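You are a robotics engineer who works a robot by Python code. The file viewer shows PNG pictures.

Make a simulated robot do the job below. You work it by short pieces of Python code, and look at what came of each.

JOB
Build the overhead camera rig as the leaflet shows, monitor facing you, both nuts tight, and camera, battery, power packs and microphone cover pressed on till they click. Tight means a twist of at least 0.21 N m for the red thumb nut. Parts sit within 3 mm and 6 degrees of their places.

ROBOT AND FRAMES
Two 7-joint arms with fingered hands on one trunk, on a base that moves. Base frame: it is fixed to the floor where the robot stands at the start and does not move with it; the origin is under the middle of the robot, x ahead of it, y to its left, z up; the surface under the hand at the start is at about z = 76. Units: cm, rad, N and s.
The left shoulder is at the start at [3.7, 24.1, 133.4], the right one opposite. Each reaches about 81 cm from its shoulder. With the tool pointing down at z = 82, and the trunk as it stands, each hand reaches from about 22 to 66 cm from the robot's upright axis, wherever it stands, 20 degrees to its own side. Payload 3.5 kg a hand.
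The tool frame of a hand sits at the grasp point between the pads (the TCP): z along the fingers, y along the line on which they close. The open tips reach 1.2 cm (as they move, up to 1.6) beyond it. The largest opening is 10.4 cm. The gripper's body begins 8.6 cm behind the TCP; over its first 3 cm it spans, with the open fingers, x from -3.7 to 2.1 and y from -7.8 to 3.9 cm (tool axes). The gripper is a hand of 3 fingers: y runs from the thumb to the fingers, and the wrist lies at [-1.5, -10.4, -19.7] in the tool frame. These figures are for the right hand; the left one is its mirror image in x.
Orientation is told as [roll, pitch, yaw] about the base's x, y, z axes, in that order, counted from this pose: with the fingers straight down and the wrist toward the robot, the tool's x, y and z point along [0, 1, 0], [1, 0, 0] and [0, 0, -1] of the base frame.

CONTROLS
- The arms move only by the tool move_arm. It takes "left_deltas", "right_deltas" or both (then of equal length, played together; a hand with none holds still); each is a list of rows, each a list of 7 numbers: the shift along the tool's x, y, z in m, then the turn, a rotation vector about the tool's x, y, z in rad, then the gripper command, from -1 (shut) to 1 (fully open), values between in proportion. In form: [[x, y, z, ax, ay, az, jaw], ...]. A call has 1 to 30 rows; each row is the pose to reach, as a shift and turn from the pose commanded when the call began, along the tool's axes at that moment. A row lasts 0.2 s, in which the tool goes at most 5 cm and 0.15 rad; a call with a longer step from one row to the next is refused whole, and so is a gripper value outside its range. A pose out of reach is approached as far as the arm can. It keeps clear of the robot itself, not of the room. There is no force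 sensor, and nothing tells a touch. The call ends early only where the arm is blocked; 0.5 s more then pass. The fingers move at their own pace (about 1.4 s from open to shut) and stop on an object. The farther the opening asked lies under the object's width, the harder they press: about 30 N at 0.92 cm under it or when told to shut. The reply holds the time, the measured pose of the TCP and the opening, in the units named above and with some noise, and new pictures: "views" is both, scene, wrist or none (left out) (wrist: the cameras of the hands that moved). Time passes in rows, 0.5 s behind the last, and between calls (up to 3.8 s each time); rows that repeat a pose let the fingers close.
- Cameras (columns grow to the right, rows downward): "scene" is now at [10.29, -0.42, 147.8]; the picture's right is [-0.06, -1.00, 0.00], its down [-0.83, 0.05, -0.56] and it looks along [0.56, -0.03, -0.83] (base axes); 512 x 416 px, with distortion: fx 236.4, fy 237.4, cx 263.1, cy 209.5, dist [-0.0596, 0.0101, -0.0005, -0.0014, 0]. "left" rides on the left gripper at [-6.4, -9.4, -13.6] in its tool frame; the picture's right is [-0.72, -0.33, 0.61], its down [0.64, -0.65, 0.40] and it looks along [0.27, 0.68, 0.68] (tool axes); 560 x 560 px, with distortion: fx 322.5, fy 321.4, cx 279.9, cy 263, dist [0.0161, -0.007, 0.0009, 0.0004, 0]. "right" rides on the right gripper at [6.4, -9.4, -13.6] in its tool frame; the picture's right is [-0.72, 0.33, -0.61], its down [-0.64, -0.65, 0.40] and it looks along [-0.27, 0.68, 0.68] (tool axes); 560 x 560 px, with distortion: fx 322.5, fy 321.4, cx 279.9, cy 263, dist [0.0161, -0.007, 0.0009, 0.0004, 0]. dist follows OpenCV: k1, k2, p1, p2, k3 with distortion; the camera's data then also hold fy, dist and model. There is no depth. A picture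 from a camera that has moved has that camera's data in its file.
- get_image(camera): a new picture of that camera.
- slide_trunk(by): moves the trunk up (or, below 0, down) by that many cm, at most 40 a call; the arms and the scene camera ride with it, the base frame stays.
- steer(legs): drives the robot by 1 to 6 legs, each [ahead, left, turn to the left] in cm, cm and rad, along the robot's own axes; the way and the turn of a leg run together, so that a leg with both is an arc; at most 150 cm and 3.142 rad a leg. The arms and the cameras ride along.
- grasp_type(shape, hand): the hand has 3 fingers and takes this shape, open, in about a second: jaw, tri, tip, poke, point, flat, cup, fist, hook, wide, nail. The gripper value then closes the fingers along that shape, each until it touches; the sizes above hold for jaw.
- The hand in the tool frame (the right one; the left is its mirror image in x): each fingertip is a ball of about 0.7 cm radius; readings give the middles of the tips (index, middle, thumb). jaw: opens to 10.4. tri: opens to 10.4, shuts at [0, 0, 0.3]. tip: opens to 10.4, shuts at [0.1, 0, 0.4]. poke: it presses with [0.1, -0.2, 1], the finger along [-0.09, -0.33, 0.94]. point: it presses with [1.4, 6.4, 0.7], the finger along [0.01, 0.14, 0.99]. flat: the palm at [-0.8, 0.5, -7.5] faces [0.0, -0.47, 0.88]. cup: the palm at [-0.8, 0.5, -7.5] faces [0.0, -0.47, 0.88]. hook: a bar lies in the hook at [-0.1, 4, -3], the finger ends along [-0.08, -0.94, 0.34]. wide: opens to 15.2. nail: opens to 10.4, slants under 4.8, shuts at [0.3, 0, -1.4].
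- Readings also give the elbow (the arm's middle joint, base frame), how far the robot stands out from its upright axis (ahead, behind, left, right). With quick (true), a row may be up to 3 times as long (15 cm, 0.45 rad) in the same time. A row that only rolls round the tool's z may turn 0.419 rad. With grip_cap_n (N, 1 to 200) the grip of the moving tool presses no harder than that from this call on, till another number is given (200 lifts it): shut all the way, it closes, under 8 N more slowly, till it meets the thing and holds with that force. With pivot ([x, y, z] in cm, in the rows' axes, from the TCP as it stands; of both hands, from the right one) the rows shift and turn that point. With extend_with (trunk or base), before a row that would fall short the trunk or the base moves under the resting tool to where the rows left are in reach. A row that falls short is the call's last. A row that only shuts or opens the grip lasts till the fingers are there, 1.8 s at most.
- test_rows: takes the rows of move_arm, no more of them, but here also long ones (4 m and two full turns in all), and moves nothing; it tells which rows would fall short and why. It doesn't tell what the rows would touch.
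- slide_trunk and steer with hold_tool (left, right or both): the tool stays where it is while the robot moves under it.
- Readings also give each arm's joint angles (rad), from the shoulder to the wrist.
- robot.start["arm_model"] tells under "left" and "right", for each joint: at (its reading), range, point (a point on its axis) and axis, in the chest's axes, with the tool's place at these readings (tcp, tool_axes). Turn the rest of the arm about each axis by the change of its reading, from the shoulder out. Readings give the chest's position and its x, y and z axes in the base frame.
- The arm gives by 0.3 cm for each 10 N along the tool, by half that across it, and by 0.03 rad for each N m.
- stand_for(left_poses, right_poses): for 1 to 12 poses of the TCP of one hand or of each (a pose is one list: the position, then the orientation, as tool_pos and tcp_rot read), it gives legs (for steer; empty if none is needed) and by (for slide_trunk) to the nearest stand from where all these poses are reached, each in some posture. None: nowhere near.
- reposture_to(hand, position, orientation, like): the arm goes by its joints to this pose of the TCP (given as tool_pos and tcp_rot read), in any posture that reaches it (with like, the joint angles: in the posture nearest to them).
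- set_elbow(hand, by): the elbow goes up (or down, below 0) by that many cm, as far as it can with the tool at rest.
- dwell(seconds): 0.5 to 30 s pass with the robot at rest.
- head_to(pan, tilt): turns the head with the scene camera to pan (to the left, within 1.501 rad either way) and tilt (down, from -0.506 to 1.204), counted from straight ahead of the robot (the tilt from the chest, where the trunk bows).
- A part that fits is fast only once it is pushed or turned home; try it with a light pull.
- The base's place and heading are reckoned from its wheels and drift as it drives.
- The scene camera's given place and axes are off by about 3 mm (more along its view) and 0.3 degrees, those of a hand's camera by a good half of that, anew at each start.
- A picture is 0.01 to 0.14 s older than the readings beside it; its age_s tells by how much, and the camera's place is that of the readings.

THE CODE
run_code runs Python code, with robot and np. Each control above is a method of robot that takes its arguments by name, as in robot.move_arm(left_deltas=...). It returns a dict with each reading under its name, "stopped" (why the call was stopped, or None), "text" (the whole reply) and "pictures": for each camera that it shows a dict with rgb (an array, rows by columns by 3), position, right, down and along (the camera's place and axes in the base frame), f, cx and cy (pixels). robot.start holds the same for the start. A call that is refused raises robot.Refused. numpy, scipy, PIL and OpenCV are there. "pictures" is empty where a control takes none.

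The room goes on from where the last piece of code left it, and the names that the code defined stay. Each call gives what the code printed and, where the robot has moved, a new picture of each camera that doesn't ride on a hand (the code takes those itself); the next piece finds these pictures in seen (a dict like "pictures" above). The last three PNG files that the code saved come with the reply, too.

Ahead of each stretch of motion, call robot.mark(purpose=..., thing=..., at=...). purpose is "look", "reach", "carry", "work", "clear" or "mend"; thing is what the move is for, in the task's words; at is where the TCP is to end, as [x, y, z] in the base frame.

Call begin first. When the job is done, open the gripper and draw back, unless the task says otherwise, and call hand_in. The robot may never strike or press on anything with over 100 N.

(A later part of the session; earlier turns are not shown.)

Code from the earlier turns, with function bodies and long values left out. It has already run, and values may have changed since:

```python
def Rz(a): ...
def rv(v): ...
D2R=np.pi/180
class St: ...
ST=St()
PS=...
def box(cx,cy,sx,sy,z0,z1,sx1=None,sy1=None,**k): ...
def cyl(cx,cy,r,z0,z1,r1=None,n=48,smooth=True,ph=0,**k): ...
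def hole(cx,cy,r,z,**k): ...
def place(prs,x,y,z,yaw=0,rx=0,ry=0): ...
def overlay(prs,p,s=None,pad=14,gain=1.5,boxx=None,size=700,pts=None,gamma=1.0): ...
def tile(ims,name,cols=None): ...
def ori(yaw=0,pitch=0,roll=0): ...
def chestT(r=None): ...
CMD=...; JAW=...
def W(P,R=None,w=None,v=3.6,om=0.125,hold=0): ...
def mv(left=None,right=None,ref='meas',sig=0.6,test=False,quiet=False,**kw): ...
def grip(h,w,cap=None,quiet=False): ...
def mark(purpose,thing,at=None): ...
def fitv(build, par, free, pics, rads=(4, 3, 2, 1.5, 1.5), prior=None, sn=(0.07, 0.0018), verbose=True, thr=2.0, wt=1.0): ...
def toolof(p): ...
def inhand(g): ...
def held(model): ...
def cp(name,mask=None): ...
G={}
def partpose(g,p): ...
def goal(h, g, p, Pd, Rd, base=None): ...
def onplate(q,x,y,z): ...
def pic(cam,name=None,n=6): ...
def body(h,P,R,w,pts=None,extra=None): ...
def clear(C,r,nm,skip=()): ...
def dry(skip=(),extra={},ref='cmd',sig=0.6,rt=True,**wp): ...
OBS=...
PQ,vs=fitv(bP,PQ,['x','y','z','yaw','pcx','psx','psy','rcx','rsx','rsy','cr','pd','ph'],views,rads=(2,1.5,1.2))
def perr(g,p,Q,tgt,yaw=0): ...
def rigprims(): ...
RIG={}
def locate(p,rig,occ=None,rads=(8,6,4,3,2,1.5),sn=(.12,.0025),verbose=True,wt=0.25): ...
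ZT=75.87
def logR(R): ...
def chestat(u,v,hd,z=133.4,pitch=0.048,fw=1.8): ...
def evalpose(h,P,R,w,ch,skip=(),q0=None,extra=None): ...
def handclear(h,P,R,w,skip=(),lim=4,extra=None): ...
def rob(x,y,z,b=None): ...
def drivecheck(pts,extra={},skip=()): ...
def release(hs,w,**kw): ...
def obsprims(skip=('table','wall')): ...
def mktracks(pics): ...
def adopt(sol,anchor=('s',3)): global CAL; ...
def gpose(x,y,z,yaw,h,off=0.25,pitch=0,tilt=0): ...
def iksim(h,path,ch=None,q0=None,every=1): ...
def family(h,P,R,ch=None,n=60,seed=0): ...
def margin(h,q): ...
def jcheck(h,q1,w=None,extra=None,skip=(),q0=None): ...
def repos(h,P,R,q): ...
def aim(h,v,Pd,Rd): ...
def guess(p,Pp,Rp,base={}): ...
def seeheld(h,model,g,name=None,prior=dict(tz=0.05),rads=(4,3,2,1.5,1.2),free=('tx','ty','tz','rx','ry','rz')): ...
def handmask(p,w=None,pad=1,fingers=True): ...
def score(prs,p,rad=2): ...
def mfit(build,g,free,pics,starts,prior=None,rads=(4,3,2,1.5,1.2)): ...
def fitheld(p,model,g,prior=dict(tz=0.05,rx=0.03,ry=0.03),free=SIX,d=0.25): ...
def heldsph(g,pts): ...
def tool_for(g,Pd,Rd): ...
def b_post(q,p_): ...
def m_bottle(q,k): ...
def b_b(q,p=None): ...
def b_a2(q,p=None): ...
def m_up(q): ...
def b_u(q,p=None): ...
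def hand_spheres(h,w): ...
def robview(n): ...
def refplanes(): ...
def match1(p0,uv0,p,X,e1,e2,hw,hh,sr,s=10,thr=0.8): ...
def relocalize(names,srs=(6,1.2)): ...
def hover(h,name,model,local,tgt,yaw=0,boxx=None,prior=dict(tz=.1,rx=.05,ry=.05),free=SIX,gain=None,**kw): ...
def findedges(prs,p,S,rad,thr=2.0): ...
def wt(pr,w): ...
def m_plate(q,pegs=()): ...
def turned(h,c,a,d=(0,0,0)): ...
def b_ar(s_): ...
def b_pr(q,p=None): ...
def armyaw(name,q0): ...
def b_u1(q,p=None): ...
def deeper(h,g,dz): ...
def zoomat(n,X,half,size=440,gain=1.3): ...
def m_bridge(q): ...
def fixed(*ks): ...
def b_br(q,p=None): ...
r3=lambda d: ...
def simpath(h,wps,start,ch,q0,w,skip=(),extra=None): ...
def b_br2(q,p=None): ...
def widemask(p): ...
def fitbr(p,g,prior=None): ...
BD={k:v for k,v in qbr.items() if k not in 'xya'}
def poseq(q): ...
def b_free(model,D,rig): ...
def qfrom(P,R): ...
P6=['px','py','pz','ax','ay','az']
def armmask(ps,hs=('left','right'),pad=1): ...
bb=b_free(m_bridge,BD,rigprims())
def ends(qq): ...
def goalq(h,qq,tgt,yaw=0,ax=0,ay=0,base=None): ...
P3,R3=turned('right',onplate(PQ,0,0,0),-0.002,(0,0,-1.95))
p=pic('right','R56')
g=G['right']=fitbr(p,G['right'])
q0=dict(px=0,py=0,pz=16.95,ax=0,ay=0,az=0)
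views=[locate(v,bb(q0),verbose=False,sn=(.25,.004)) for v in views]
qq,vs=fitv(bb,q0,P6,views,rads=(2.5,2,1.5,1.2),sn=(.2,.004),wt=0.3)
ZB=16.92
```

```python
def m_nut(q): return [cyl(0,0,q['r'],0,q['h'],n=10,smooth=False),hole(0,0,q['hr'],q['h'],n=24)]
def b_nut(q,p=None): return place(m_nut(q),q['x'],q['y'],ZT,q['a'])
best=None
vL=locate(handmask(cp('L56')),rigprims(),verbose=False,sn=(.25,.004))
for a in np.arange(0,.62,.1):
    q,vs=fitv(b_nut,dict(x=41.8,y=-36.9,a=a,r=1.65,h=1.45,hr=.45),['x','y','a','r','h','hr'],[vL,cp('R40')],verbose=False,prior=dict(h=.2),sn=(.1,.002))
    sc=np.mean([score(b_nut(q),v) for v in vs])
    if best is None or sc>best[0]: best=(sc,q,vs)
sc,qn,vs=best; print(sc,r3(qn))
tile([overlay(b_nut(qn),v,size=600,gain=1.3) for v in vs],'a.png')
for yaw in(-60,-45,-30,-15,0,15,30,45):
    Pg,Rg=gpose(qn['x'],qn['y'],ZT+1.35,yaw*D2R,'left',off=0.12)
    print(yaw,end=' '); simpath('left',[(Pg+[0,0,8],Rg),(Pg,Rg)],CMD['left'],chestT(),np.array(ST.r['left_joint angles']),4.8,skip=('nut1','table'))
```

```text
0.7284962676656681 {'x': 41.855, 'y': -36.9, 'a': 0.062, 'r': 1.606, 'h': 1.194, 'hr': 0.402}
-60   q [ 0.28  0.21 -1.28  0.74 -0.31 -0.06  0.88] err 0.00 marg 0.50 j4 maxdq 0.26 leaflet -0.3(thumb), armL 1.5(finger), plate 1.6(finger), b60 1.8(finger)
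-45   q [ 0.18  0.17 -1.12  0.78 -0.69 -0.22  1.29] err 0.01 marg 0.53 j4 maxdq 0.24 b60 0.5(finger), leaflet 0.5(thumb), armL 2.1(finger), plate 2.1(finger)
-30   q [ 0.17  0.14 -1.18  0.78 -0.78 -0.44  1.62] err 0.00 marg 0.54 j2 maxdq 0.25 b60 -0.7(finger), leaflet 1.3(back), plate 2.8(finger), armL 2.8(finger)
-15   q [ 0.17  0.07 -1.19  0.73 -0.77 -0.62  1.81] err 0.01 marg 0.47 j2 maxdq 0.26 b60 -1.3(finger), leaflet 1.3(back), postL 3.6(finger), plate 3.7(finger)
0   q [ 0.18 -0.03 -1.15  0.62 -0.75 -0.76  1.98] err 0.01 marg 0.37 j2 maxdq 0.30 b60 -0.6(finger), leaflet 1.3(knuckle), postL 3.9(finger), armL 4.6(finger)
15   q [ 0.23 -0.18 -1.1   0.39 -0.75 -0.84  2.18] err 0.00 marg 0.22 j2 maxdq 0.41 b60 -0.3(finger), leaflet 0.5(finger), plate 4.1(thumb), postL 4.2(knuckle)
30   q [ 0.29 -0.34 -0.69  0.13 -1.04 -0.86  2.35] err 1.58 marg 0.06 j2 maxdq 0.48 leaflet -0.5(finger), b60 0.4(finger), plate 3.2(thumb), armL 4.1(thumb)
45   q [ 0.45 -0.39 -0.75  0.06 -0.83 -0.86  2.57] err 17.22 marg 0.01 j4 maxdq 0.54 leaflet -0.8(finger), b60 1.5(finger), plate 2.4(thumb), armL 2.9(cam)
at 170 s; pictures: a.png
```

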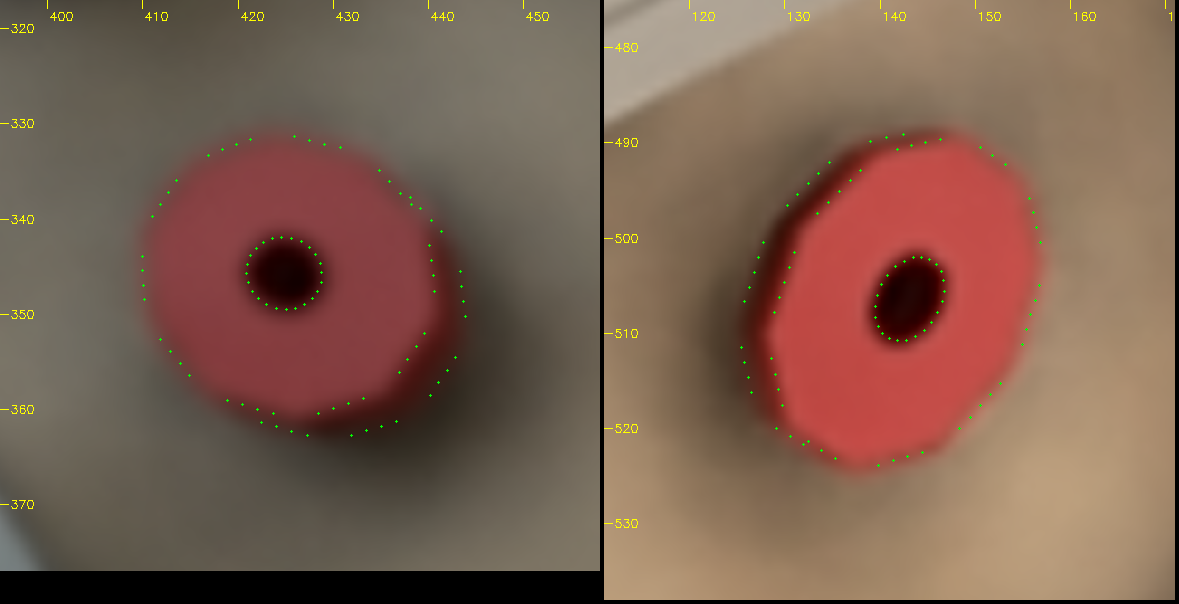

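```python
for p_ in OBS['b60']: print(p_.V.min(0),p_.V.max(0))
for p_ in OBS['leaflet']: print(p_.V.round(1).tolist())
res=[]
for h in['left','right']:
  for yaw in range(-90,91,6):
    for tilt in(-10,0,10):
      for pitch in (-6,0,6):
        Pg,Rg=gpose(qn['x'],qn['y'],ZT+1.25,yaw*D2R,h,off=0.12,tilt=tilt*D2R,pitch=pitch*D2R)
        worst=(9,'')
        for dz in(0,2,4,6,9):
            c=clear(*body(h,Pg+[0,0,dz],Rg,4.1),('nut1','table'))
            k=min(c,key=lambda k:c[k][0])
            if c[k][0]<worst[0]: worst=(c[k][0],k+'/'+c[k][1]+str(dz))
        res.append((worst[0],h,yaw,tilt,pitch,worst[1]))
for h in['left','right']:
    for r in sorted([r for r in res if r[1]==h],reverse=True)[:6]: print(r)
    for r in sorted([r for r in res if r[1]==h and r[3]==0 and r[4]==0],reverse=True)[:4]: print('  flat',r)
```

```text
[ 46.95 -39.55  76.  ] [ 51.45 -35.05  81.2 ]
[ 47.5 -39.   81.2] [ 50.9 -35.6  83.2]
[[38.0, 9.6, 76.4], [38.0, -32.7, 76.4], [53.2, -32.7, 102.4], [53.2, 9.6, 102.4], [38.5, 9.6, 76.1], [38.5, -32.7, 76.1], [53.7, -32.7, 102.1], [53.7, 9.6, 102.1]]
[[38.0, -32.6, 75.9], [56.4, -32.6, 75.9], [56.4, 9.6, 75.9], [38.0, 9.6, 75.9], [38.0, -32.6, 76.8], [56.4, -32.6, 76.8], [56.4, 9.6, 76.8], [38.0, 9.6, 76.8]]
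[[56.0, 3.0, 76.4], [56.0, -26.0, 76.4], [47.0, -26.0, 91.0], [47.0, 3.0, 91.0], [55.5, 3.0, 76.1], [55.5, -26.0, 76.1], [46.5, -26.0, 90.7], [46.5, 3.0, 90.7]]
(np.float64(0.9549598992504997), 'left', -42, 10, -6, 'b60/finger0')
(np.float64(0.8616368148294378), 'left', -42, 10, 0, 'b60/finger0')
(np.float64(0.7924148896939031), 'left', -48, 10, 6, 'leaflet/thumb0')
(np.float64(0.7817982653549358), 'left', -42, 10, 6, 'b60/finger0')
(np.float64(0.7097139782003069), 'left', -48, 10, 0, 'leaflet/thumb0')
(np.float64(0.6917415738722227), 'left', -48, 0, 6, 'leaflet/thumb0')
  flat (np.float64(0.6063598705191368), 'left', -48, 0, 0, 'leaflet/thumb0')
  flat (np.float64(0.30494873665741484), 'left', -42, 0, 0, 'b60/finger0')
  flat (np.float64(0.26654625797308373), 'left', -54, 0, 0, 'leaflet/thumb0')
  flat (np.float64(0.1224602533933592), 'left', 18, 0, 0, 'b60/finger0')
(np.float64(1.103801540145517), 'right', -36, 10, -6, 'leaflet/thumb0')
(np.float64(1.026291828998452), 'right', -36, 10, 0, 'b60/finger0')
(np.float64(0.9640721845497098), 'right', -30, 10, -6, 'b60/finger0')
(np.float64(0.9145857654806904), 'right', -36, 10, 6, 'b60/finger0')
(np.float64(0.90594743421306), 'right', -42, 10, 6, 'armL/finger4')
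(np.float64(0.835636826335653), 'right', -42, 10, 0, 'leaflet/thumb0')
  flat (np.float64(0.718140851349213), 'right', -42, 0, 0, 'leaflet/thumb0')
  flat (np.float64(0.5467841360950587), 'right', -36, 0, 0, 'b60/finger0')
  flat (np.float64(0.4003330148162674), 'right', -48, 0, 0, 'leaflet/thumb0')
  flat (np.float64(0.3125537061883421), 'right', -30, 0, 0, 'b60/finger0')
at 170 s; pictures: none, as the robot has not moved
```

```python
ch=chestT(); ql=np.array(ST.r['left_joint angles'])
Pg,Rg=gpose(qn['x'],qn['y'],ZT+1.3,-46*D2R,'left',off=0.12)
q1,_,_=simpath('left',[(Pg+[0,0,8],Rg),(Pg,Rg)],CMD['left'],ch,ql,3.9,skip=('nut1','table'))
S=onplate(PQ,0,18.5,19.6)
q2,_,_=simpath('left',[(Pg+[0,0,10],Rg),(S+[-6,2,2],ori(-10*D2R)),(S,ori(20*D2R))],(Pg,Rg),ch,q1,3,skip=('nut1','table'))
qq_=q2
for y in range(20,-221,-20):
    print(y,end=' '); qq_,_,out=simpath('left',[(S,ori((y-20)*D2R))],(S,ori(y*D2R)),ch,qq_,3,skip=('upL','rbridge','postL'))
```

```text
q [ 0.18  0.17 -1.12  0.78 -0.68 -0.21  1.27] err 0.01 marg 0.52 j4 maxdq 0.25 b60 0.6(finger), leaflet 0.8(thumb), plate 2.3(finger), armL 2.3(finger)
  q [ 0.41 -0.09 -0.99  1.17 -0.36 -1.47  1.6 ] err 0.00 marg 0.32 j2 maxdq 0.18 upL -0.2(finger), rbridge 0.3(finger), leaflet 1.3(thumb), b60 1.3(finger)
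20   q [ 0.4   0.06 -1.06  1.33 -0.26 -1.3   1.36] err 0.00 marg 0.35 j2 maxdq 0.06 armL 7.5(finger), leaflet 10.1(finger), b180 10.3(finger), b60 14.3(finger)
0   q [ 0.44  0.2  -1.13  1.42 -0.09 -1.1   1.09] err 0.00 marg 0.50 j2 maxdq 0.07 armL 7.5(finger), leaflet 10.2(back), b180 11.0(finger), b60 14.0(thumb)
-20   q [ 0.53  0.3  -1.22  1.44  0.15 -0.88  0.8 ] err 0.00 marg 0.63 j2 maxdq 0.08 armL 7.5(finger), leaflet 9.0(cuff), b180 11.5(finger), b60 13.8(thumb)
-40   q [ 0.68  0.37 -1.38  1.38  0.52 -0.66  0.41] err 0.00 marg 0.73 j2 maxdq 0.11 armL 7.5(finger), leaflet 8.0(cuff), b180 12.3(finger), b60 13.7(thumb)
-60   q [ 0.89  0.37 -1.63  1.26  1.12 -0.47 -0.18] err 0.01 marg 0.77 j2 maxdq 0.19 armL 7.5(finger), leaflet 7.7(cuff), b180 12.0(thumb), b60 13.7(thumb)
-80   q [ 0.92  0.3  -1.6   1.07  1.69 -0.62 -1.01] err 0.01 marg 0.70 j2 maxdq 0.23 armL 7.5(finger), leaflet 7.8(cuff), b180 11.1(thumb), b60 13.7(thumb)
-100   q [ 0.92  0.16 -1.51  0.78  1.86 -0.92 -1.53] err 0.00 marg 0.56 j2 maxdq 0.13 leaflet 6.4(cam), armL 7.5(finger), b180 10.5(thumb), b60 13.9(thumb)
-120   q [ 0.96 -0.19 -1.47  0.12  1.92 -1.26 -2.12] err 0.37 marg 0.08 j4 maxdq 0.28 leaflet 6.4(cam), armL 7.5(finger), b180 10.4(thumb), b60 14.2(thumb)
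-140   q [ 1.02 -0.03 -1.73  0.52  2.04 -1.27 -2.15] err 13.28 marg 0.01 j4 maxdq 0.48 armL 7.5(finger), leaflet 7.5(cam), b180 10.6(thumb), b60 14.3(finger)
-160   q [ 1.04 -0.17 -1.85  0.4   2.07 -1.47 -2.53] err 13.00 marg 0.23 j2 maxdq 0.12 armL 7.5(finger), leaflet 10.0(cam), b180 11.1(thumb), b60 14.0(finger)
-180   q [ 0.91 -0.39 -2.05  0.04  2.04 -1.74 -2.99] err 13.22 marg 0.01 j7 maxdq 0.44 armL 7.5(finger), leaflet 10.6(finger), b180 11.9(thumb), b60 13.7(finger)
-200   q [ 0.91 -0.39 -2.16  0.04  1.95 -1.75 -2.99] err 14.27 marg 0.01 j7 maxdq 0.46 armL 7.5(finger), leaflet 9.5(finger), b180 12.6(thumb), b60 13.5(finger)
-220   q [ 1.06 -0.29 -2.02  0.5   1.57 -1.51 -2.99] err 6.28 marg 0.01 j7 maxdq 0.32 armL 7.5(finger), leaflet 8.8(finger), b180 12.0(finger), b60 13.5(finger)
at 170 s; pictures: none, as the robot has not moved
```

```python
P0,R0=CMD['right']; JAW['right']=10.4
Pr=np.array([38,-80,112.]); 
wr=[W(P0+[0,0,4.5],R0,10.0),W(P0+[-4,-7,9],ori(-55*D2R),10.0),W(Pr,ori(5*D2R),10.0)]
Pg,Rg=gpose(qn['x'],qn['y'],ZT+1.3,-46*D2R,'left',off=0.12)
wl=[W(Pg+[-3.5,-1,15],ori(-35*D2R),3.9),W(Pg+[-1.0,-0.3,6.5],Rg,3.9,v=2.5)]
dry(right=wr,left=wl,skip=('rbridge','nut1'))
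JAW['right']=0.8
```

```text
right n 17 end [ 38. -80. 112.] rpy [0. 0. 5.] ikerr 0.00 q [ 0.18  1.44 -0.74  2.12  0.75 -0.6   0.61] elb [  4. -91. 143.] | 
left n 11 end [ 40.77 -37.28  83.67] rpy [  0.   0. -46.] ikerr 0.01 q [ 0.23  0.41 -1.34  1.3  -0.33 -0.53  1.12] elb [ 30.  -8. 121.] | armL 2.0(finger@10), b60 3.0(finger@10), leaflet 3.0(thumb@10), postL 3.7(finger@9)
arm-arm 14.8
every row is in reach
at 170 s; pictures: scene
```

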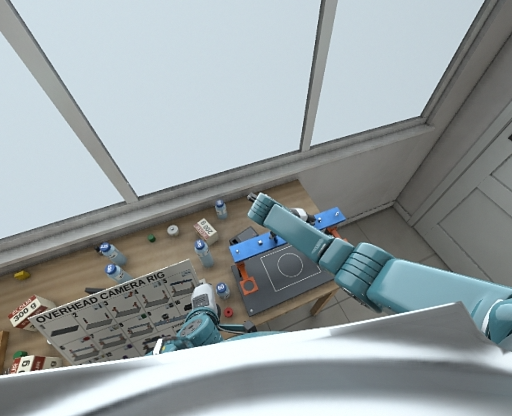

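```python
JAW['right']=10.4
Pr=np.array([38,-86,110.])
wr=[W(P0+[0,0,4.5],R0,10.0),W(P0+[-3,-11,8],ori(-55*D2R),10.0),W(Pr,ori(-15*D2R),10.0)]
dry(right=wr,left=wl,skip=('rbridge','nut1'))
JAW['right']=0.8
mark('clear','blue bridge',Pr)
release(['right'],10.0)
mark('reach','red thumb nut',Pg)
mv(right=wr,left=wl,ref='cmd')
p=pic('left','L57'); handmask(p)
q=mfit(b_nut,qn,['x','y','a'],[p],[{},{'x':.3},{'x':-.3},{'y':.3},{'y':-.3}])
tile([overlay(b_nut(q),p,size=800,gain=1.5,pad=30),overlay(obsprims(),p,boxx=(0,0,560,560),size=900,gain=1.3)],'a.png')
```

```text
right n 14 end [ 38. -86. 110.] rpy [  0.   0. -15.] ikerr 0.00 q [ 0.04  1.4  -0.61  2.02  0.56 -0.67  0.98] elb [  3. -91. 142.] | 
left n 11 end [ 40.77 -37.28  83.67] rpy [  0.   0. -46.] ikerr 0.01 q [ 0.23  0.41 -1.34  1.3  -0.33 -0.53  1.12] elb [ 30.  -8. 121.] | armL 2.0(finger@10), b60 3.0(finger@10), leaflet 3.0(thumb@10), postL 3.7(finger@9)
arm-arm 14.8
every row is in reach
right t=171.4 [ 53.06 -64.85  96.64] rpy [  1.89  -0.57 -89.66] dev [-0.04  0.02  0.12] drot(mrad) [-4. -3.  3.] w 14.68 elb [ 26. -63. 124.] q [ 0.55 -0.03 -0.77  0.94 -0.26 -1.61  2.  ]
left t=174.8 [ 40.8  -37.24  83.65] rpy [ -0.11  -0.11 -45.95] dev [ 0.03  0.04 -0.02] drot(mrad) [-3.  0.  1.] w 4.02 elb [ 30.  -7. 121.] q [ 0.22  0.41 -1.32  1.31 -0.33 -0.53  1.1 ]
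right t=174.8 [ 38.05 -85.86 110.09] rpy [  0.06  -0.06 -14.78] dev [0.05 0.14 0.09] drot(mrad) [ 1. -1.  4.] w 14.56 elb [  3. -91. 142.] q [ 0.05  1.41 -0.62  2.02  0.56 -0.67  0.98]
score 0.61 {'x': 42.206, 'y': -36.953, 'a': 0.03}
at 175 s; pictures: scene, a.png
```

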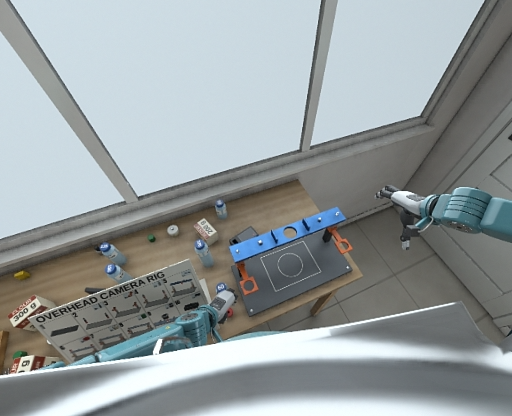

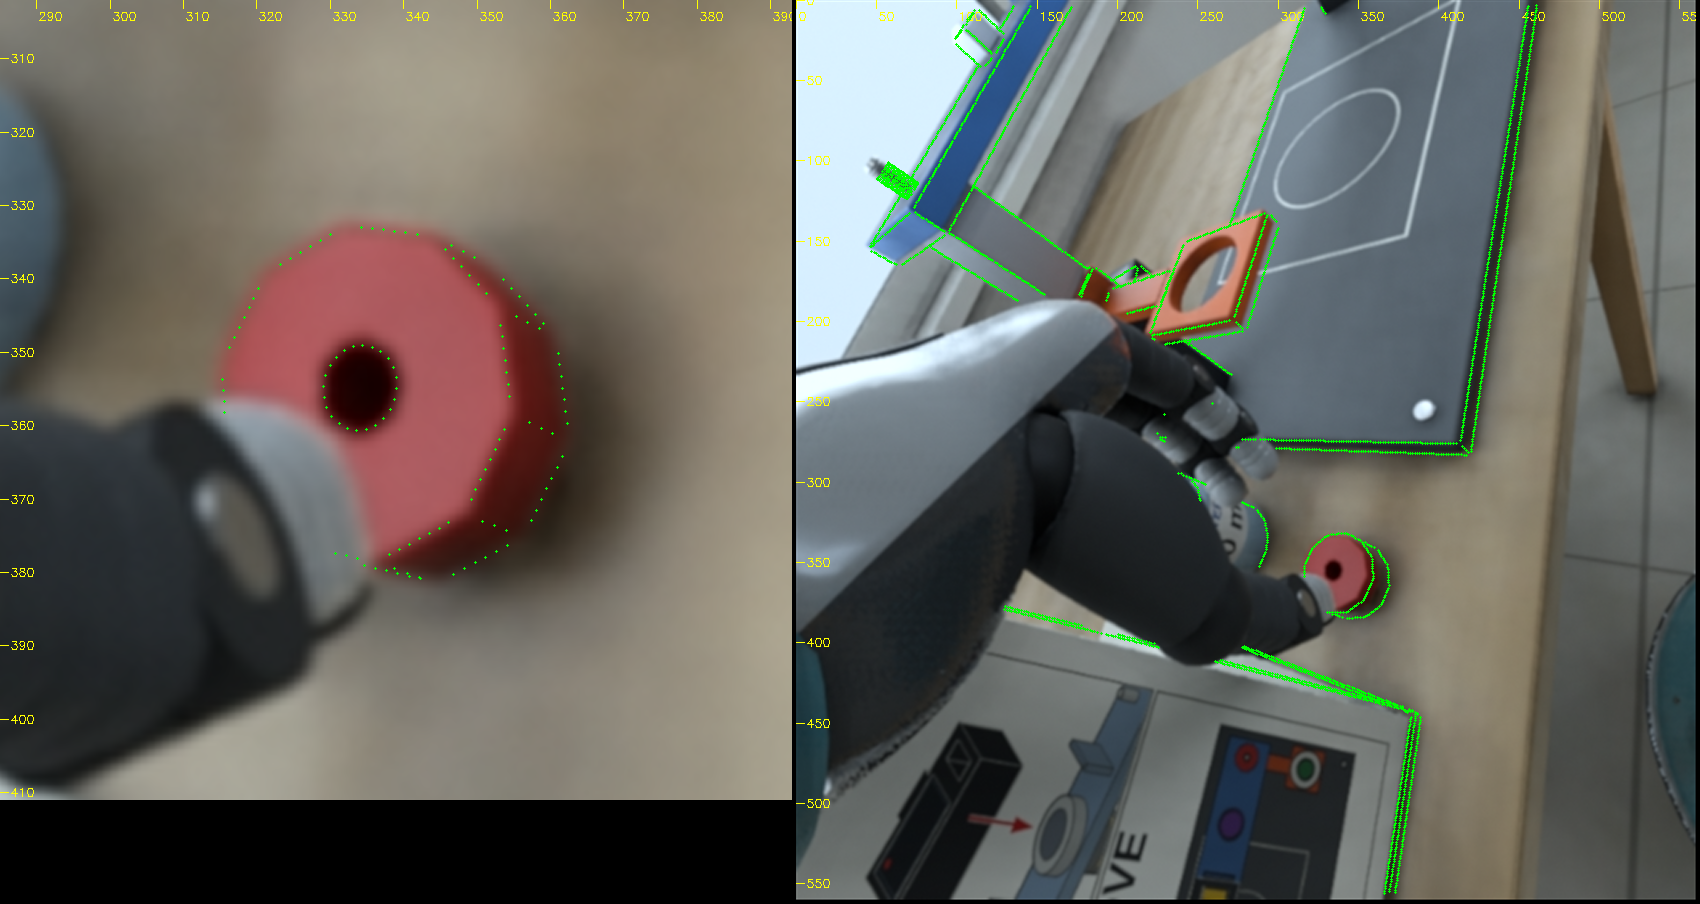

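```python
v=locate(handmask(cp('L57')),rigprims(),sn=(.25,.004))
qn2,vs=fitv(b_nut,qn,['x','y','a','r','h','hr'],[v,vL,cp('R40')],prior=dict(h=.3),sn=(.04,.001))
tile([overlay(b_nut(qn2),vs[0],size=800,gain=1.5,pad=30),overlay(obsprims(),v,boxx=(130,200,430,500),size=900,gain=1.3)],'a.png')
for yaw in(-40,-43,-46,-49):
    Pd,Rd=gpose(qn2['x'],qn2['y'],ZT+1.3,yaw*D2R,'left',off=0.12); print(yaw,end=' '); handclear('left',Pd,Rd,3.9,skip=('nut1','table'))
```

```text
fit:  | rms 0.11 n 1380
    L57 [ 0.47  0.02 -0.08] [-3.1 -5.7 -7.2]
fit: x=41.843(0.037), y=-36.936(0.032), a=0.049(0.021), r=1.619(0.007), h=1.114(0.036), hr=0.413(0.007) | rms 0.20 n 259
    L57 [-0.03  0.02  0.01] [-0.3 -0.4  0.2]
    L56 [ 0.04 -0.02 -0.02] [ 0.3  1.  -0.4]
    R40 [-0.03 -0.01 -0.01] [ 0.1 -0.7  0.5]
-40 -43 -46 -49
at 175 s; pictures: a.png
```

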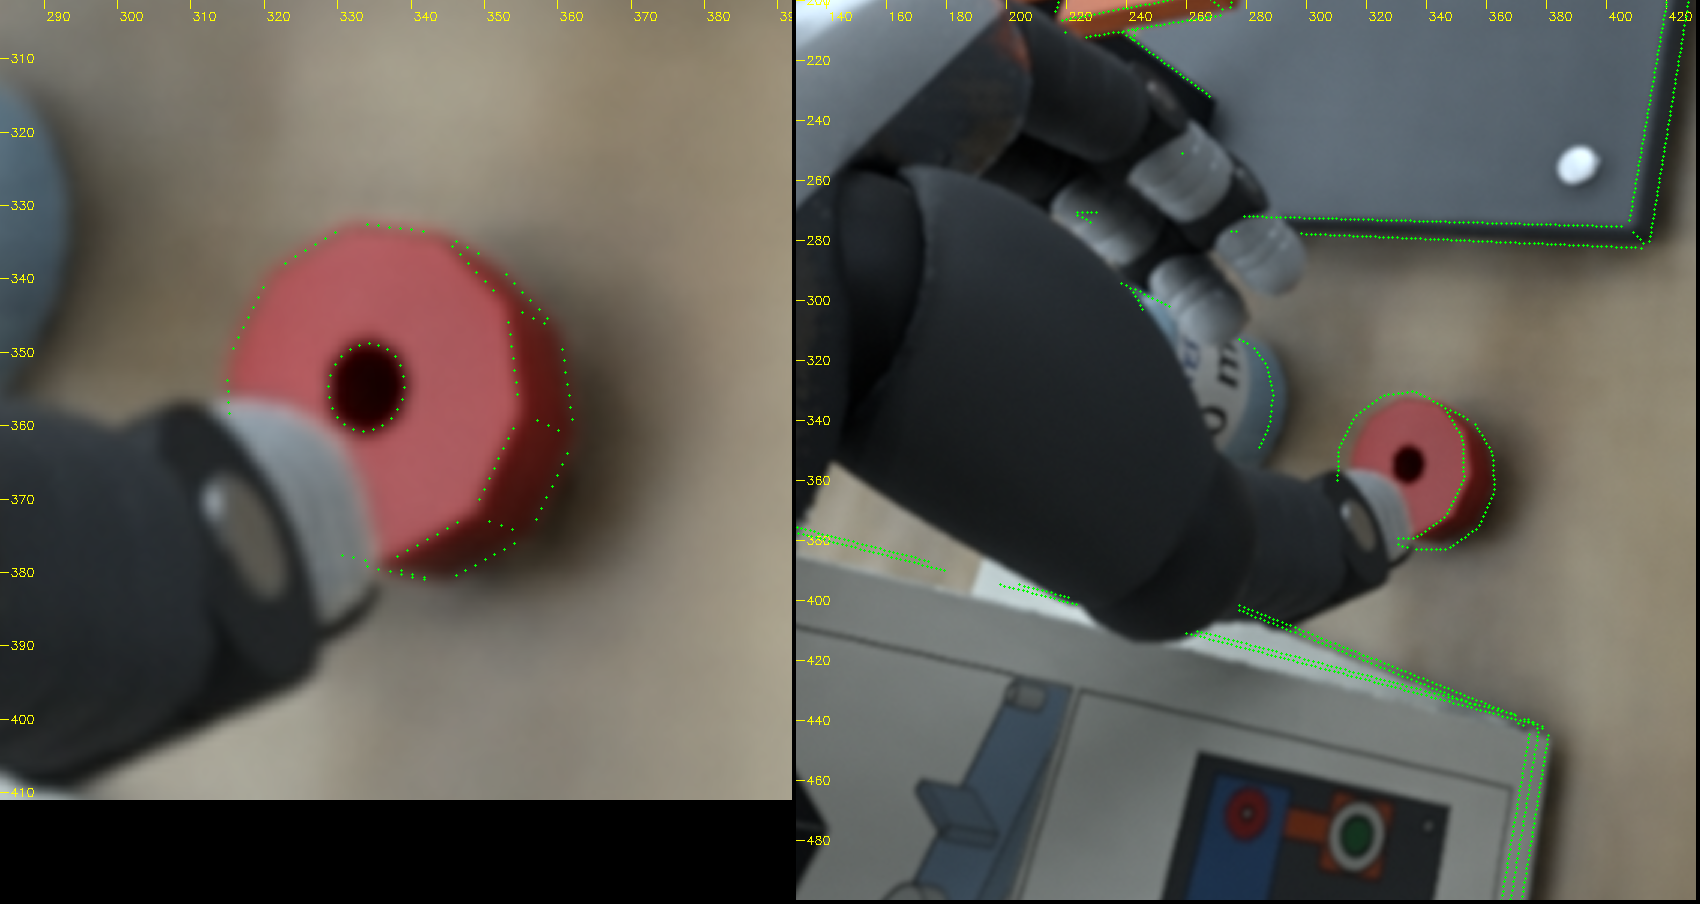

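```python
NUT=dict(r=1.62,h=1.15,hr=0.41)
Pd,Rd=gpose(qn2['x'],qn2['y'],ZT+1.17,-49*D2R,'left',off=0.14)
print(handclear('left',Pd,Rd,3.9,skip=('nut1','table')))
Pa,Ra=aim('left',vs[0],Pd,Rd); print(Pa,Pd)
wl=[W(Pa+[-0.1,0,2],Ra,3.9,v=2.2),W(Pa,Ra,3.9,v=1.0)]
dry(left=wl,skip=('nut1','table'))
mv(left=wl,ref='cmd')
p=pic('left','L58'); v=locate(handmask(cp('L58')),rigprims(),sn=(.25,.004)); print(toolof(v)[0],Pd)
tile([overlay(b_nut(qn2),v,size=800,gain=1.5,pad=30),overlay(obsprims(),v,boxx=(0,100,450,550),size=900,gain=1.3)],'a.png')
```

```text
leaflet 0.6(thumb), b60 0.9(finger), plate 2.1(finger), armL 3.1(finger), postL 3.9(knuckle)
[ 41.96 -37.08  77.02] [ 41.74 -37.03  77.04]
left n 6 end [ 41.96 -37.08  77.02] rpy [  0.    0.4 -49.5] ikerr 0.01 q [ 0.21  0.17 -1.16  0.75 -0.6  -0.17  1.18] elb [ 28. -14. 120.] | leaflet 0.6(thumb@5), b60 0.8(finger@5), armL 2.0(finger@0), plate 2.1(finger@5), postL 3.3(knuckle@2)
arm-arm 36.1
every row is in reach
left t=176.3 [ 41.92 -37.11  77.22] rpy [  0.06   0.29 -49.38] dev [-0.04 -0.03  0.2 ] drot(mrad) [-1. -1.  3.] w 4.02 elb [ 28. -14. 119.] q [ 0.2   0.18 -1.14  0.76 -0.59 -0.17  1.15]
fit:  | rms 0.15 n 1210
    L58 [0.35 0.23 0.21] [10.3 -9.6  1.1]
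[ 42.09 -37.22  76.83] [ 41.74 -37.03  77.04]
at 176 s; pictures: scene, a.png
```

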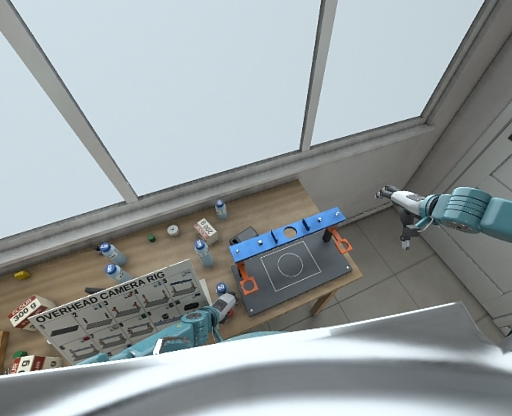

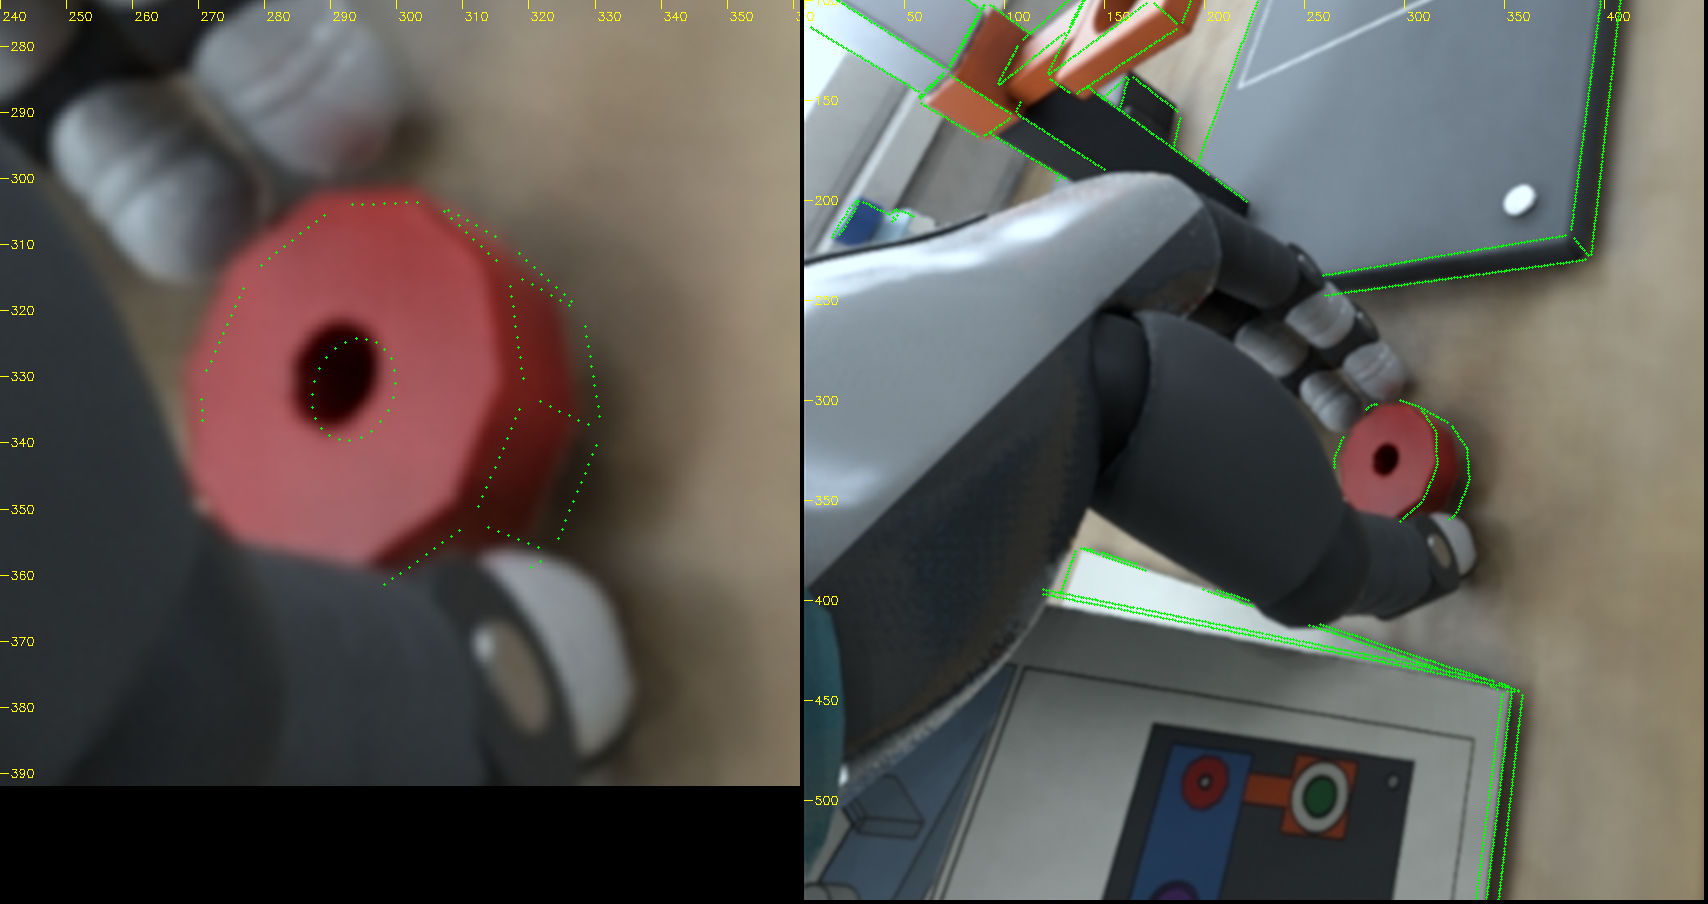

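```python
grip('left',0.8,cap=10)
p=pic('left','L59')
g=guess(p,[qn2['x']+0.2,qn2['y']-0.1,ZT],Rz(qn2['a']),NUT); g.update(tx=0.14,ty=0.0,tz=1.2); print(r3(g))
g=G['left']=fitheld(p,m_nut,g,prior=dict(tz=.2,rx=.03,ry=.03))
tile([overlay(held(m_nut)(g,p),p,boxx=(240,270,360,390),size=800,gain=1.5)],'a.png')
```

```text
left t=177.0 [ 41.79 -37.2   77.17] rpy [ -0.06   0.4  -49.38] dev [-0.16 -0.12  0.15] drot(mrad) [-1.  2.  3.] w 2.15 elb [ 28. -14. 119.] q [ 0.21  0.18 -1.16  0.77 -0.57 -0.18  1.15]
tips [[-0.62, 1.82, 0.44], [1.02, 1.82, 0.36], [0.06, -2.31, 0.33]]
{'r': 1.62, 'h': 1.15, 'hr': 0.41, 'tx': 0.14, 'ty': 0.0, 'tz': 1.2, 'rx': -0.006, 'ry': 0.003, 'rz': -0.912}
score 0.62 {'tx': 0.23, 'ty': 0.016, 'tz': 1.237, 'rx': -0.014, 'ry': -0.013, 'rz': -0.987}
at 177 s; pictures: scene, a.png
```

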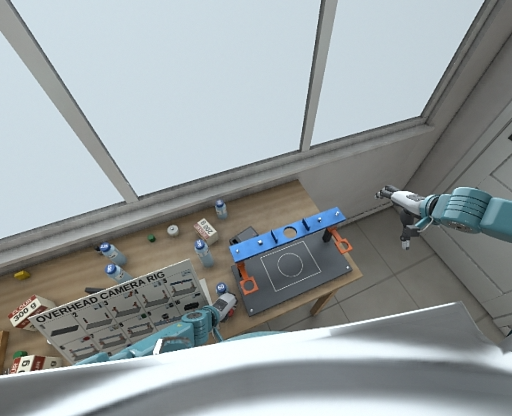

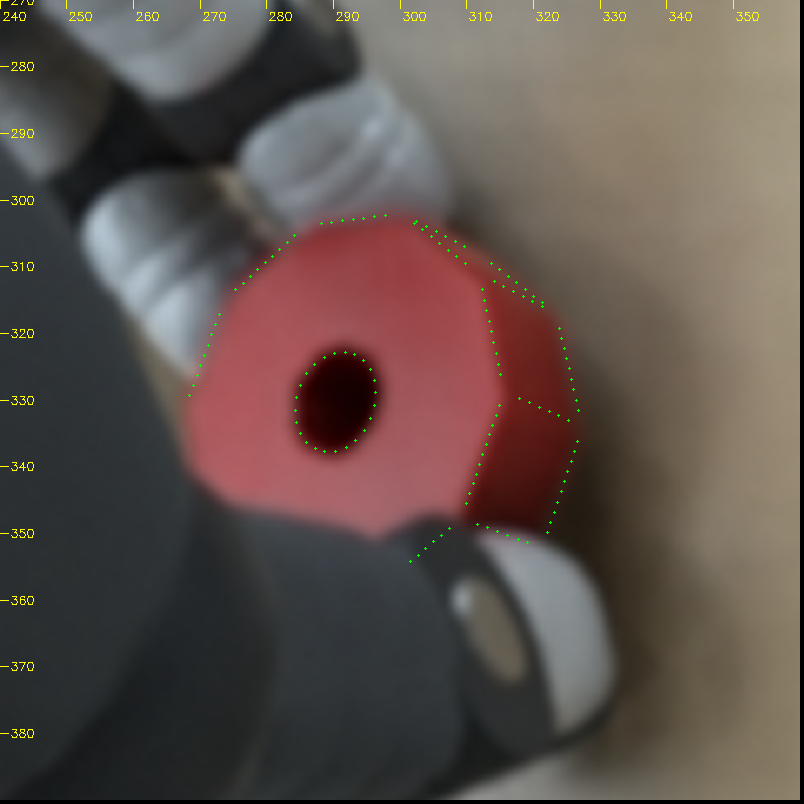

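```python
OBS.pop('nut1',None)
g=G['left']=deeper('left',g,-0.12); print(r3(g))
def nutpose(h,g,side,z,yaw):
    t,M=inhand(g); Rt=ori(yaw); up=(Rt@M)[:,2]; ax=np.cross(up,[0,0,1]); Rt=rv(ax*0.5)@Rt
    return onplate(PQ,0,18.5*side,z)-Rt@t,Rt
P0,R0=CMD['left']
Ph,Rh=nutpose('left',g,1,20.6,22*D2R)
wl=[W(P0+[-0.1,0,2],R0,0.8,v=1.5),W(P0+[-1.0,-0.2,6.5],R0,0.8,v=2.5),W(P0+[-2.5,-1.2,16],ori(-30*D2R),0.8),W(Ph+[-6,2.5,3.5],ori(5*D2R),0.8),W(Ph+[0,0,1.5],Rh,0.8,v=2.5),W(Ph,Rh,0.8,v=1)]
NS=[(0,0,0.6,1.7)]
dry(left=wl,extra={'left':heldsph(g,NS)},skip=('table',))
```

```text
{'r': 1.62, 'h': 1.15, 'hr': 0.41, 'tx': 0.176, 'ty': -0.06, 'tz': 1.117, 'rx': -0.014, 'ry': -0.013, 'rz': -0.987}
left n 17 end [ 53.21 -46.19  98.87] rpy [ 0.4  0.4 22. ] ikerr 0.01 q [ 0.38 -0.12 -0.9   1.23 -0.41 -1.54  1.54] elb [ 31. -24. 122.] | upL 0.2(held@16), b60 1.1(finger@0), leaflet 1.2(back@0), rbridge 1.4(held@16), armL 2.1(finger@2), postL 3.2(knuckle@1), plate 3.3(finger@0)
arm-arm 23.1
every row is in reach
at 177 s; pictures: scene
```

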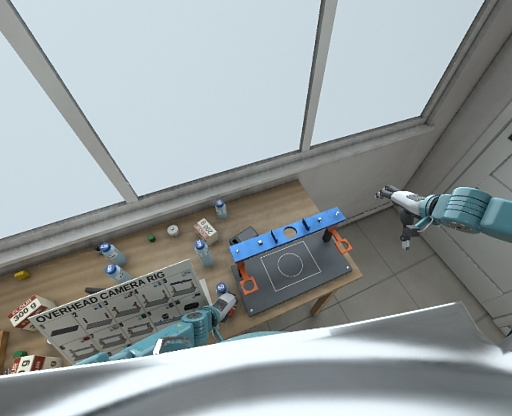

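```python
mark('carry','red thumb nut',onplate(PQ,0,18.5,19.3))
mv(left=wl,ref='cmd')
LOCL=RIG['bridge']+RIG['upL']+RIG['armL']+RIG['postL']
g,v=hover('left','L60',m_nut,LOCL,(0,18.5,20.6),prior=dict(tz=.05,rx=.03,ry=.03),boxx=(240,270,380,410))
print(ST.r['left_fingertips'])
```

```text
left t=180.9 [ 53.21 -46.14  98.89] rpy [ 0.52  0.46 22.01] dev [0.   0.05 0.02] drot(mrad) [2. 2. 0.] w 2.46 elb [ 33. -23. 123.] q [ 0.48 -0.05 -1.07  1.23 -0.25 -1.58  1.66]
score 0.67 {'tx': 0.257, 'ty': 0.208, 'tz': 1.157, 'rx': 0.023, 'ry': -0.014, 'rz': -1.017}
fit:  | rms 0.12 n 900
    L60 [-0.08  0.46  0.03] [ 4.7 -1.5 -3.4]
left part rel. target [-0.02  0.41 -0.17] deg [-0.04  1.7  80.39]
[[-0.55, 1.83, 0.43], [1.18, 1.93, 0.42], [0.05, -2.1, 0.27]]
at 181 s; pictures: scene, left.png
```

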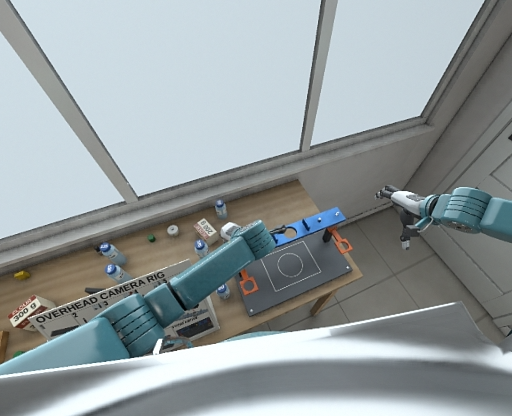

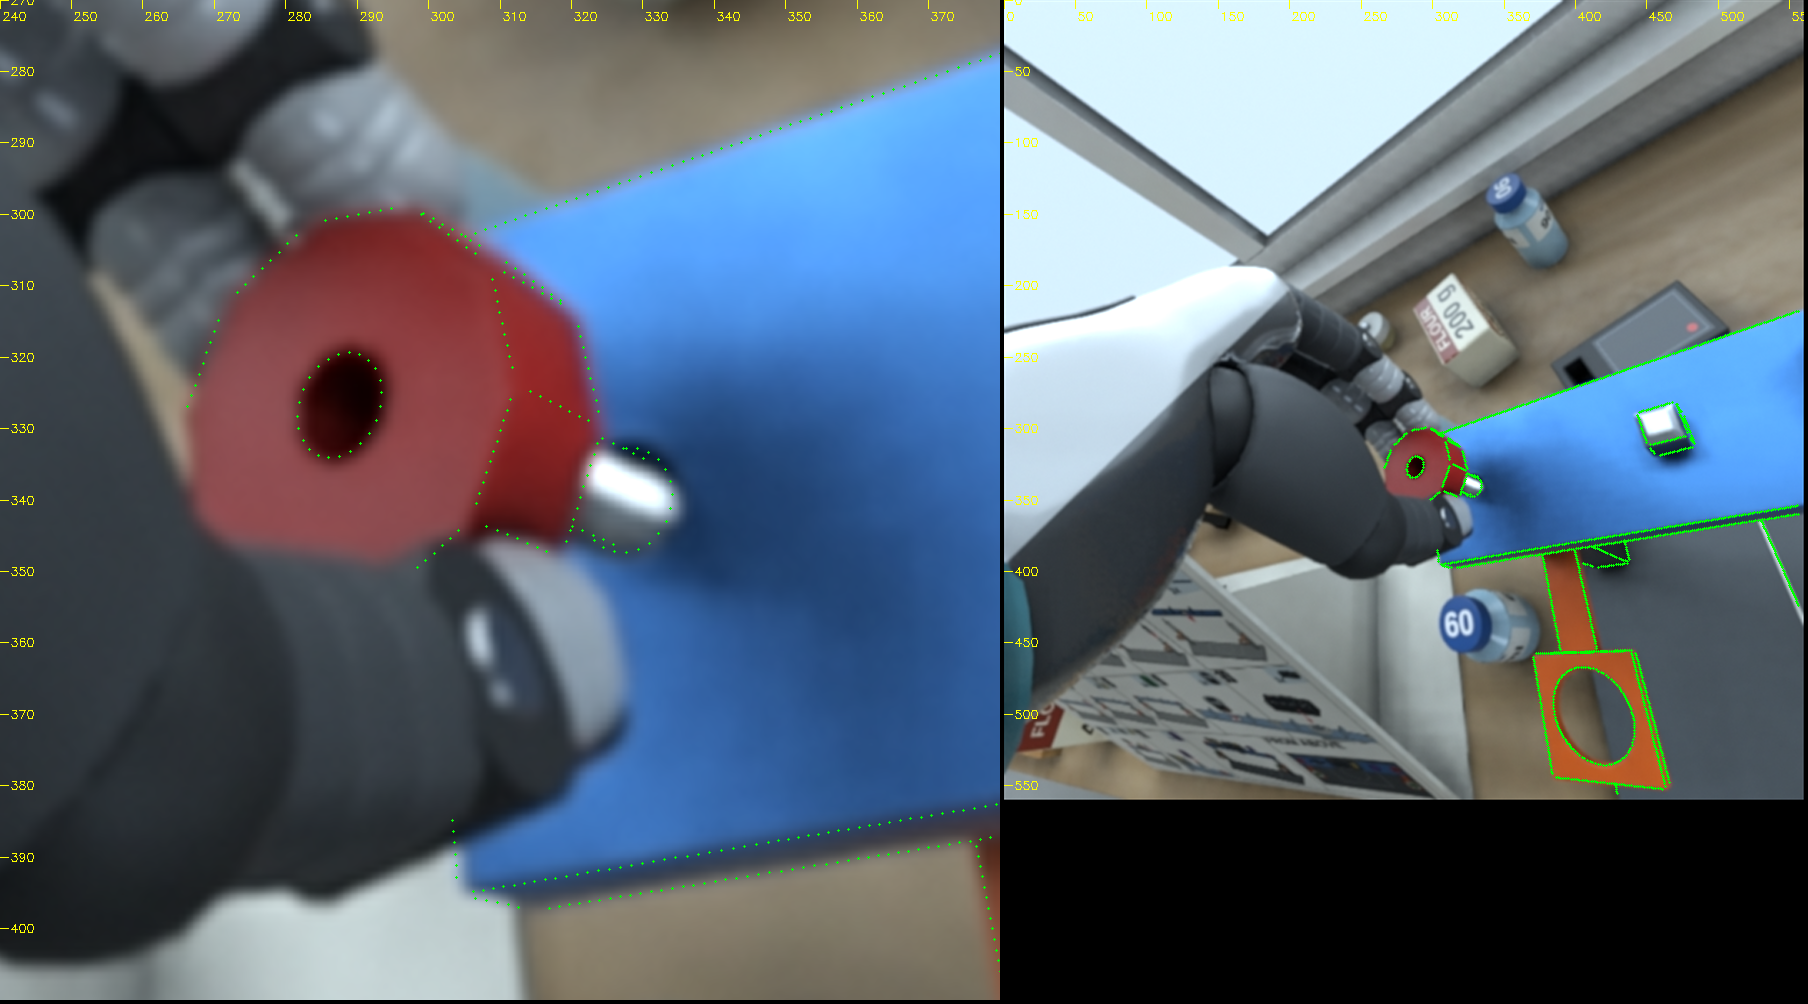

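```python
p=cp('L60')
for dz in(-.25,0,.25):
    fitheld(p,m_nut,deeper('left',g,dz),prior=dict(tz=1,rx=.05,ry=.05),d=0.1)
p=cp('L59')
for dz in(-.25,0,.25):
    fitheld(p,m_nut,deeper('left',dict(g,ty=0.0,tx=.2,tz=1.2),dz),prior=dict(tz=1,rx=.05,ry=.05),d=0.1)
for rads in[(8,6,4,3,2,1.5)]:
    for nm,pr in[('all',rigprims()),('local',LOCL),('bridge',RIG['bridge']+RIG['upL'])]:
        vv=locate(handmask(cp('L60')),pr,held(m_nut)(g,cp('L60')),sn=(.25,.004),verbose=False); print(nm,end=' '); perr(g,vv,PQ,(0,18.5,20.6))
```

```text
score 0.68 {'tx': 0.3, 'ty': 0.276, 'tz': 1.255, 'rx': 0.029, 'ry': -0.003, 'rz': -1.011}
score 0.68 {'tx': 0.3, 'ty': 0.278, 'tz': 1.257, 'rx': 0.029, 'ry': -0.003, 'rz': -1.011}
score 0.68 {'tx': 0.301, 'ty': 0.279, 'tz': 1.26, 'rx': 0.029, 'ry': -0.003, 'rz': -1.011}
score 0.62 {'tx': 0.226, 'ty': 0.015, 'tz': 1.235, 'rx': -0.015, 'ry': -0.016, 'rz': -0.987}
score 0.62 {'tx': 0.228, 'ty': 0.018, 'tz': 1.239, 'rx': -0.015, 'ry': -0.016, 'rz': -0.987}
score 0.62 {'tx': 0.237, 'ty': 0.035, 'tz': 1.259, 'rx': -0.018, 'ry': -0.016, 'rz': -0.984}
all left part rel. target [-0.03  0.47 -0.17] deg [-0.39  1.87 80.3 ]
local left part rel. target [-0.03  0.44 -0.16] deg [-0.23  1.67 80.4 ]
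bridge left part rel. target [-0.04  0.29 -0.08] deg [ 0.22  1.94 80.51]
at 181 s; pictures: none, as the robot has not moved
```

```python
p=cp('L60'); g=G['left']=fitheld(p,m_nut,g,prior=dict(tz=1,rx=.05,ry=.05),d=0.1)
LOCB=RIG['bridge']+RIG['upL']
v=locate(handmask(cp('L60')),LOCB,held(m_nut)(g,p),sn=(.25,.004)); perr(g,v,PQ,(0,18.5,20.6))
def level(Rp,f=1.0):
    ax=np.cross(Rp[:,2],[0,0,1]); return rv(ax*f)@Rp
Pp,Rp=partpose(g,v); Rd=level(Rp,0.6)
P1,R1=goal('left',g,v,onplate(PQ,0,18.5,19.8),Rd); P2,R2=goal('left',g,v,onplate(PQ,0,18.5,18.95),Rd)
print(CMD['left'][0],P1,P2)
mark('work','red thumb nut',P2)
mv(left=[W(P1,R1,0.8,v=0.5),W(P2,R2,0.8,v=0.3)],ref='cmd')
g,v=hover('left','L61',m_nut,LOCB,(0,18.5,18.95),prior=dict(tz=.3,rx=.05,ry=.05),boxx=(240,270,380,410),sn=(.25,.004))
print(ST.r['left_fingertips'])
```

```text
score 0.68 {'tx': 0.3, 'ty': 0.278, 'tz': 1.257, 'rx': 0.029, 'ry': -0.003, 'rz': -1.011}
fit:  | rms 0.07 n 481
    L60 [-0.04  0.3  -0.08] [-1.1 -1.  -1.5]
left part rel. target [ 0.    0.36 -0.18] deg [ 0.95  2.08 80.12]
[ 53.21 -46.19  98.87] [ 53.18 -46.55  98.25] [ 53.18 -46.55  97.4 ]
left t=182.4 [ 53.19 -46.63  97.84] rpy [-0.   -0.97 21.89] dev [ 0.01 -0.07  0.44] drot(mrad) [-3. -3. -2.] w 2.53 elb [ 36. -23. 124.] q [ 0.58 -0.04 -1.26  1.16 -0.1  -1.56  1.81]
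score 0.72 {'tx': 0.247, 'ty': 0.101, 'tz': 0.969, 'rx': 0.029, 'ry': 0.073, 'rz': -0.991}
fit:  | rms 0.06 n 506
    L61 [-0.12  0.21 -0.05] [-0.7 -1.  -2.2]
left part rel. target [-0.12 -0.24  0.73] deg [ 4.47 -0.46 78.96]
[[-0.65, 1.85, 0.33], [1.08, 1.83, 0.38], [0.0, -2.08, 0.28]]
at 182 s; pictures: scene, left.png
```

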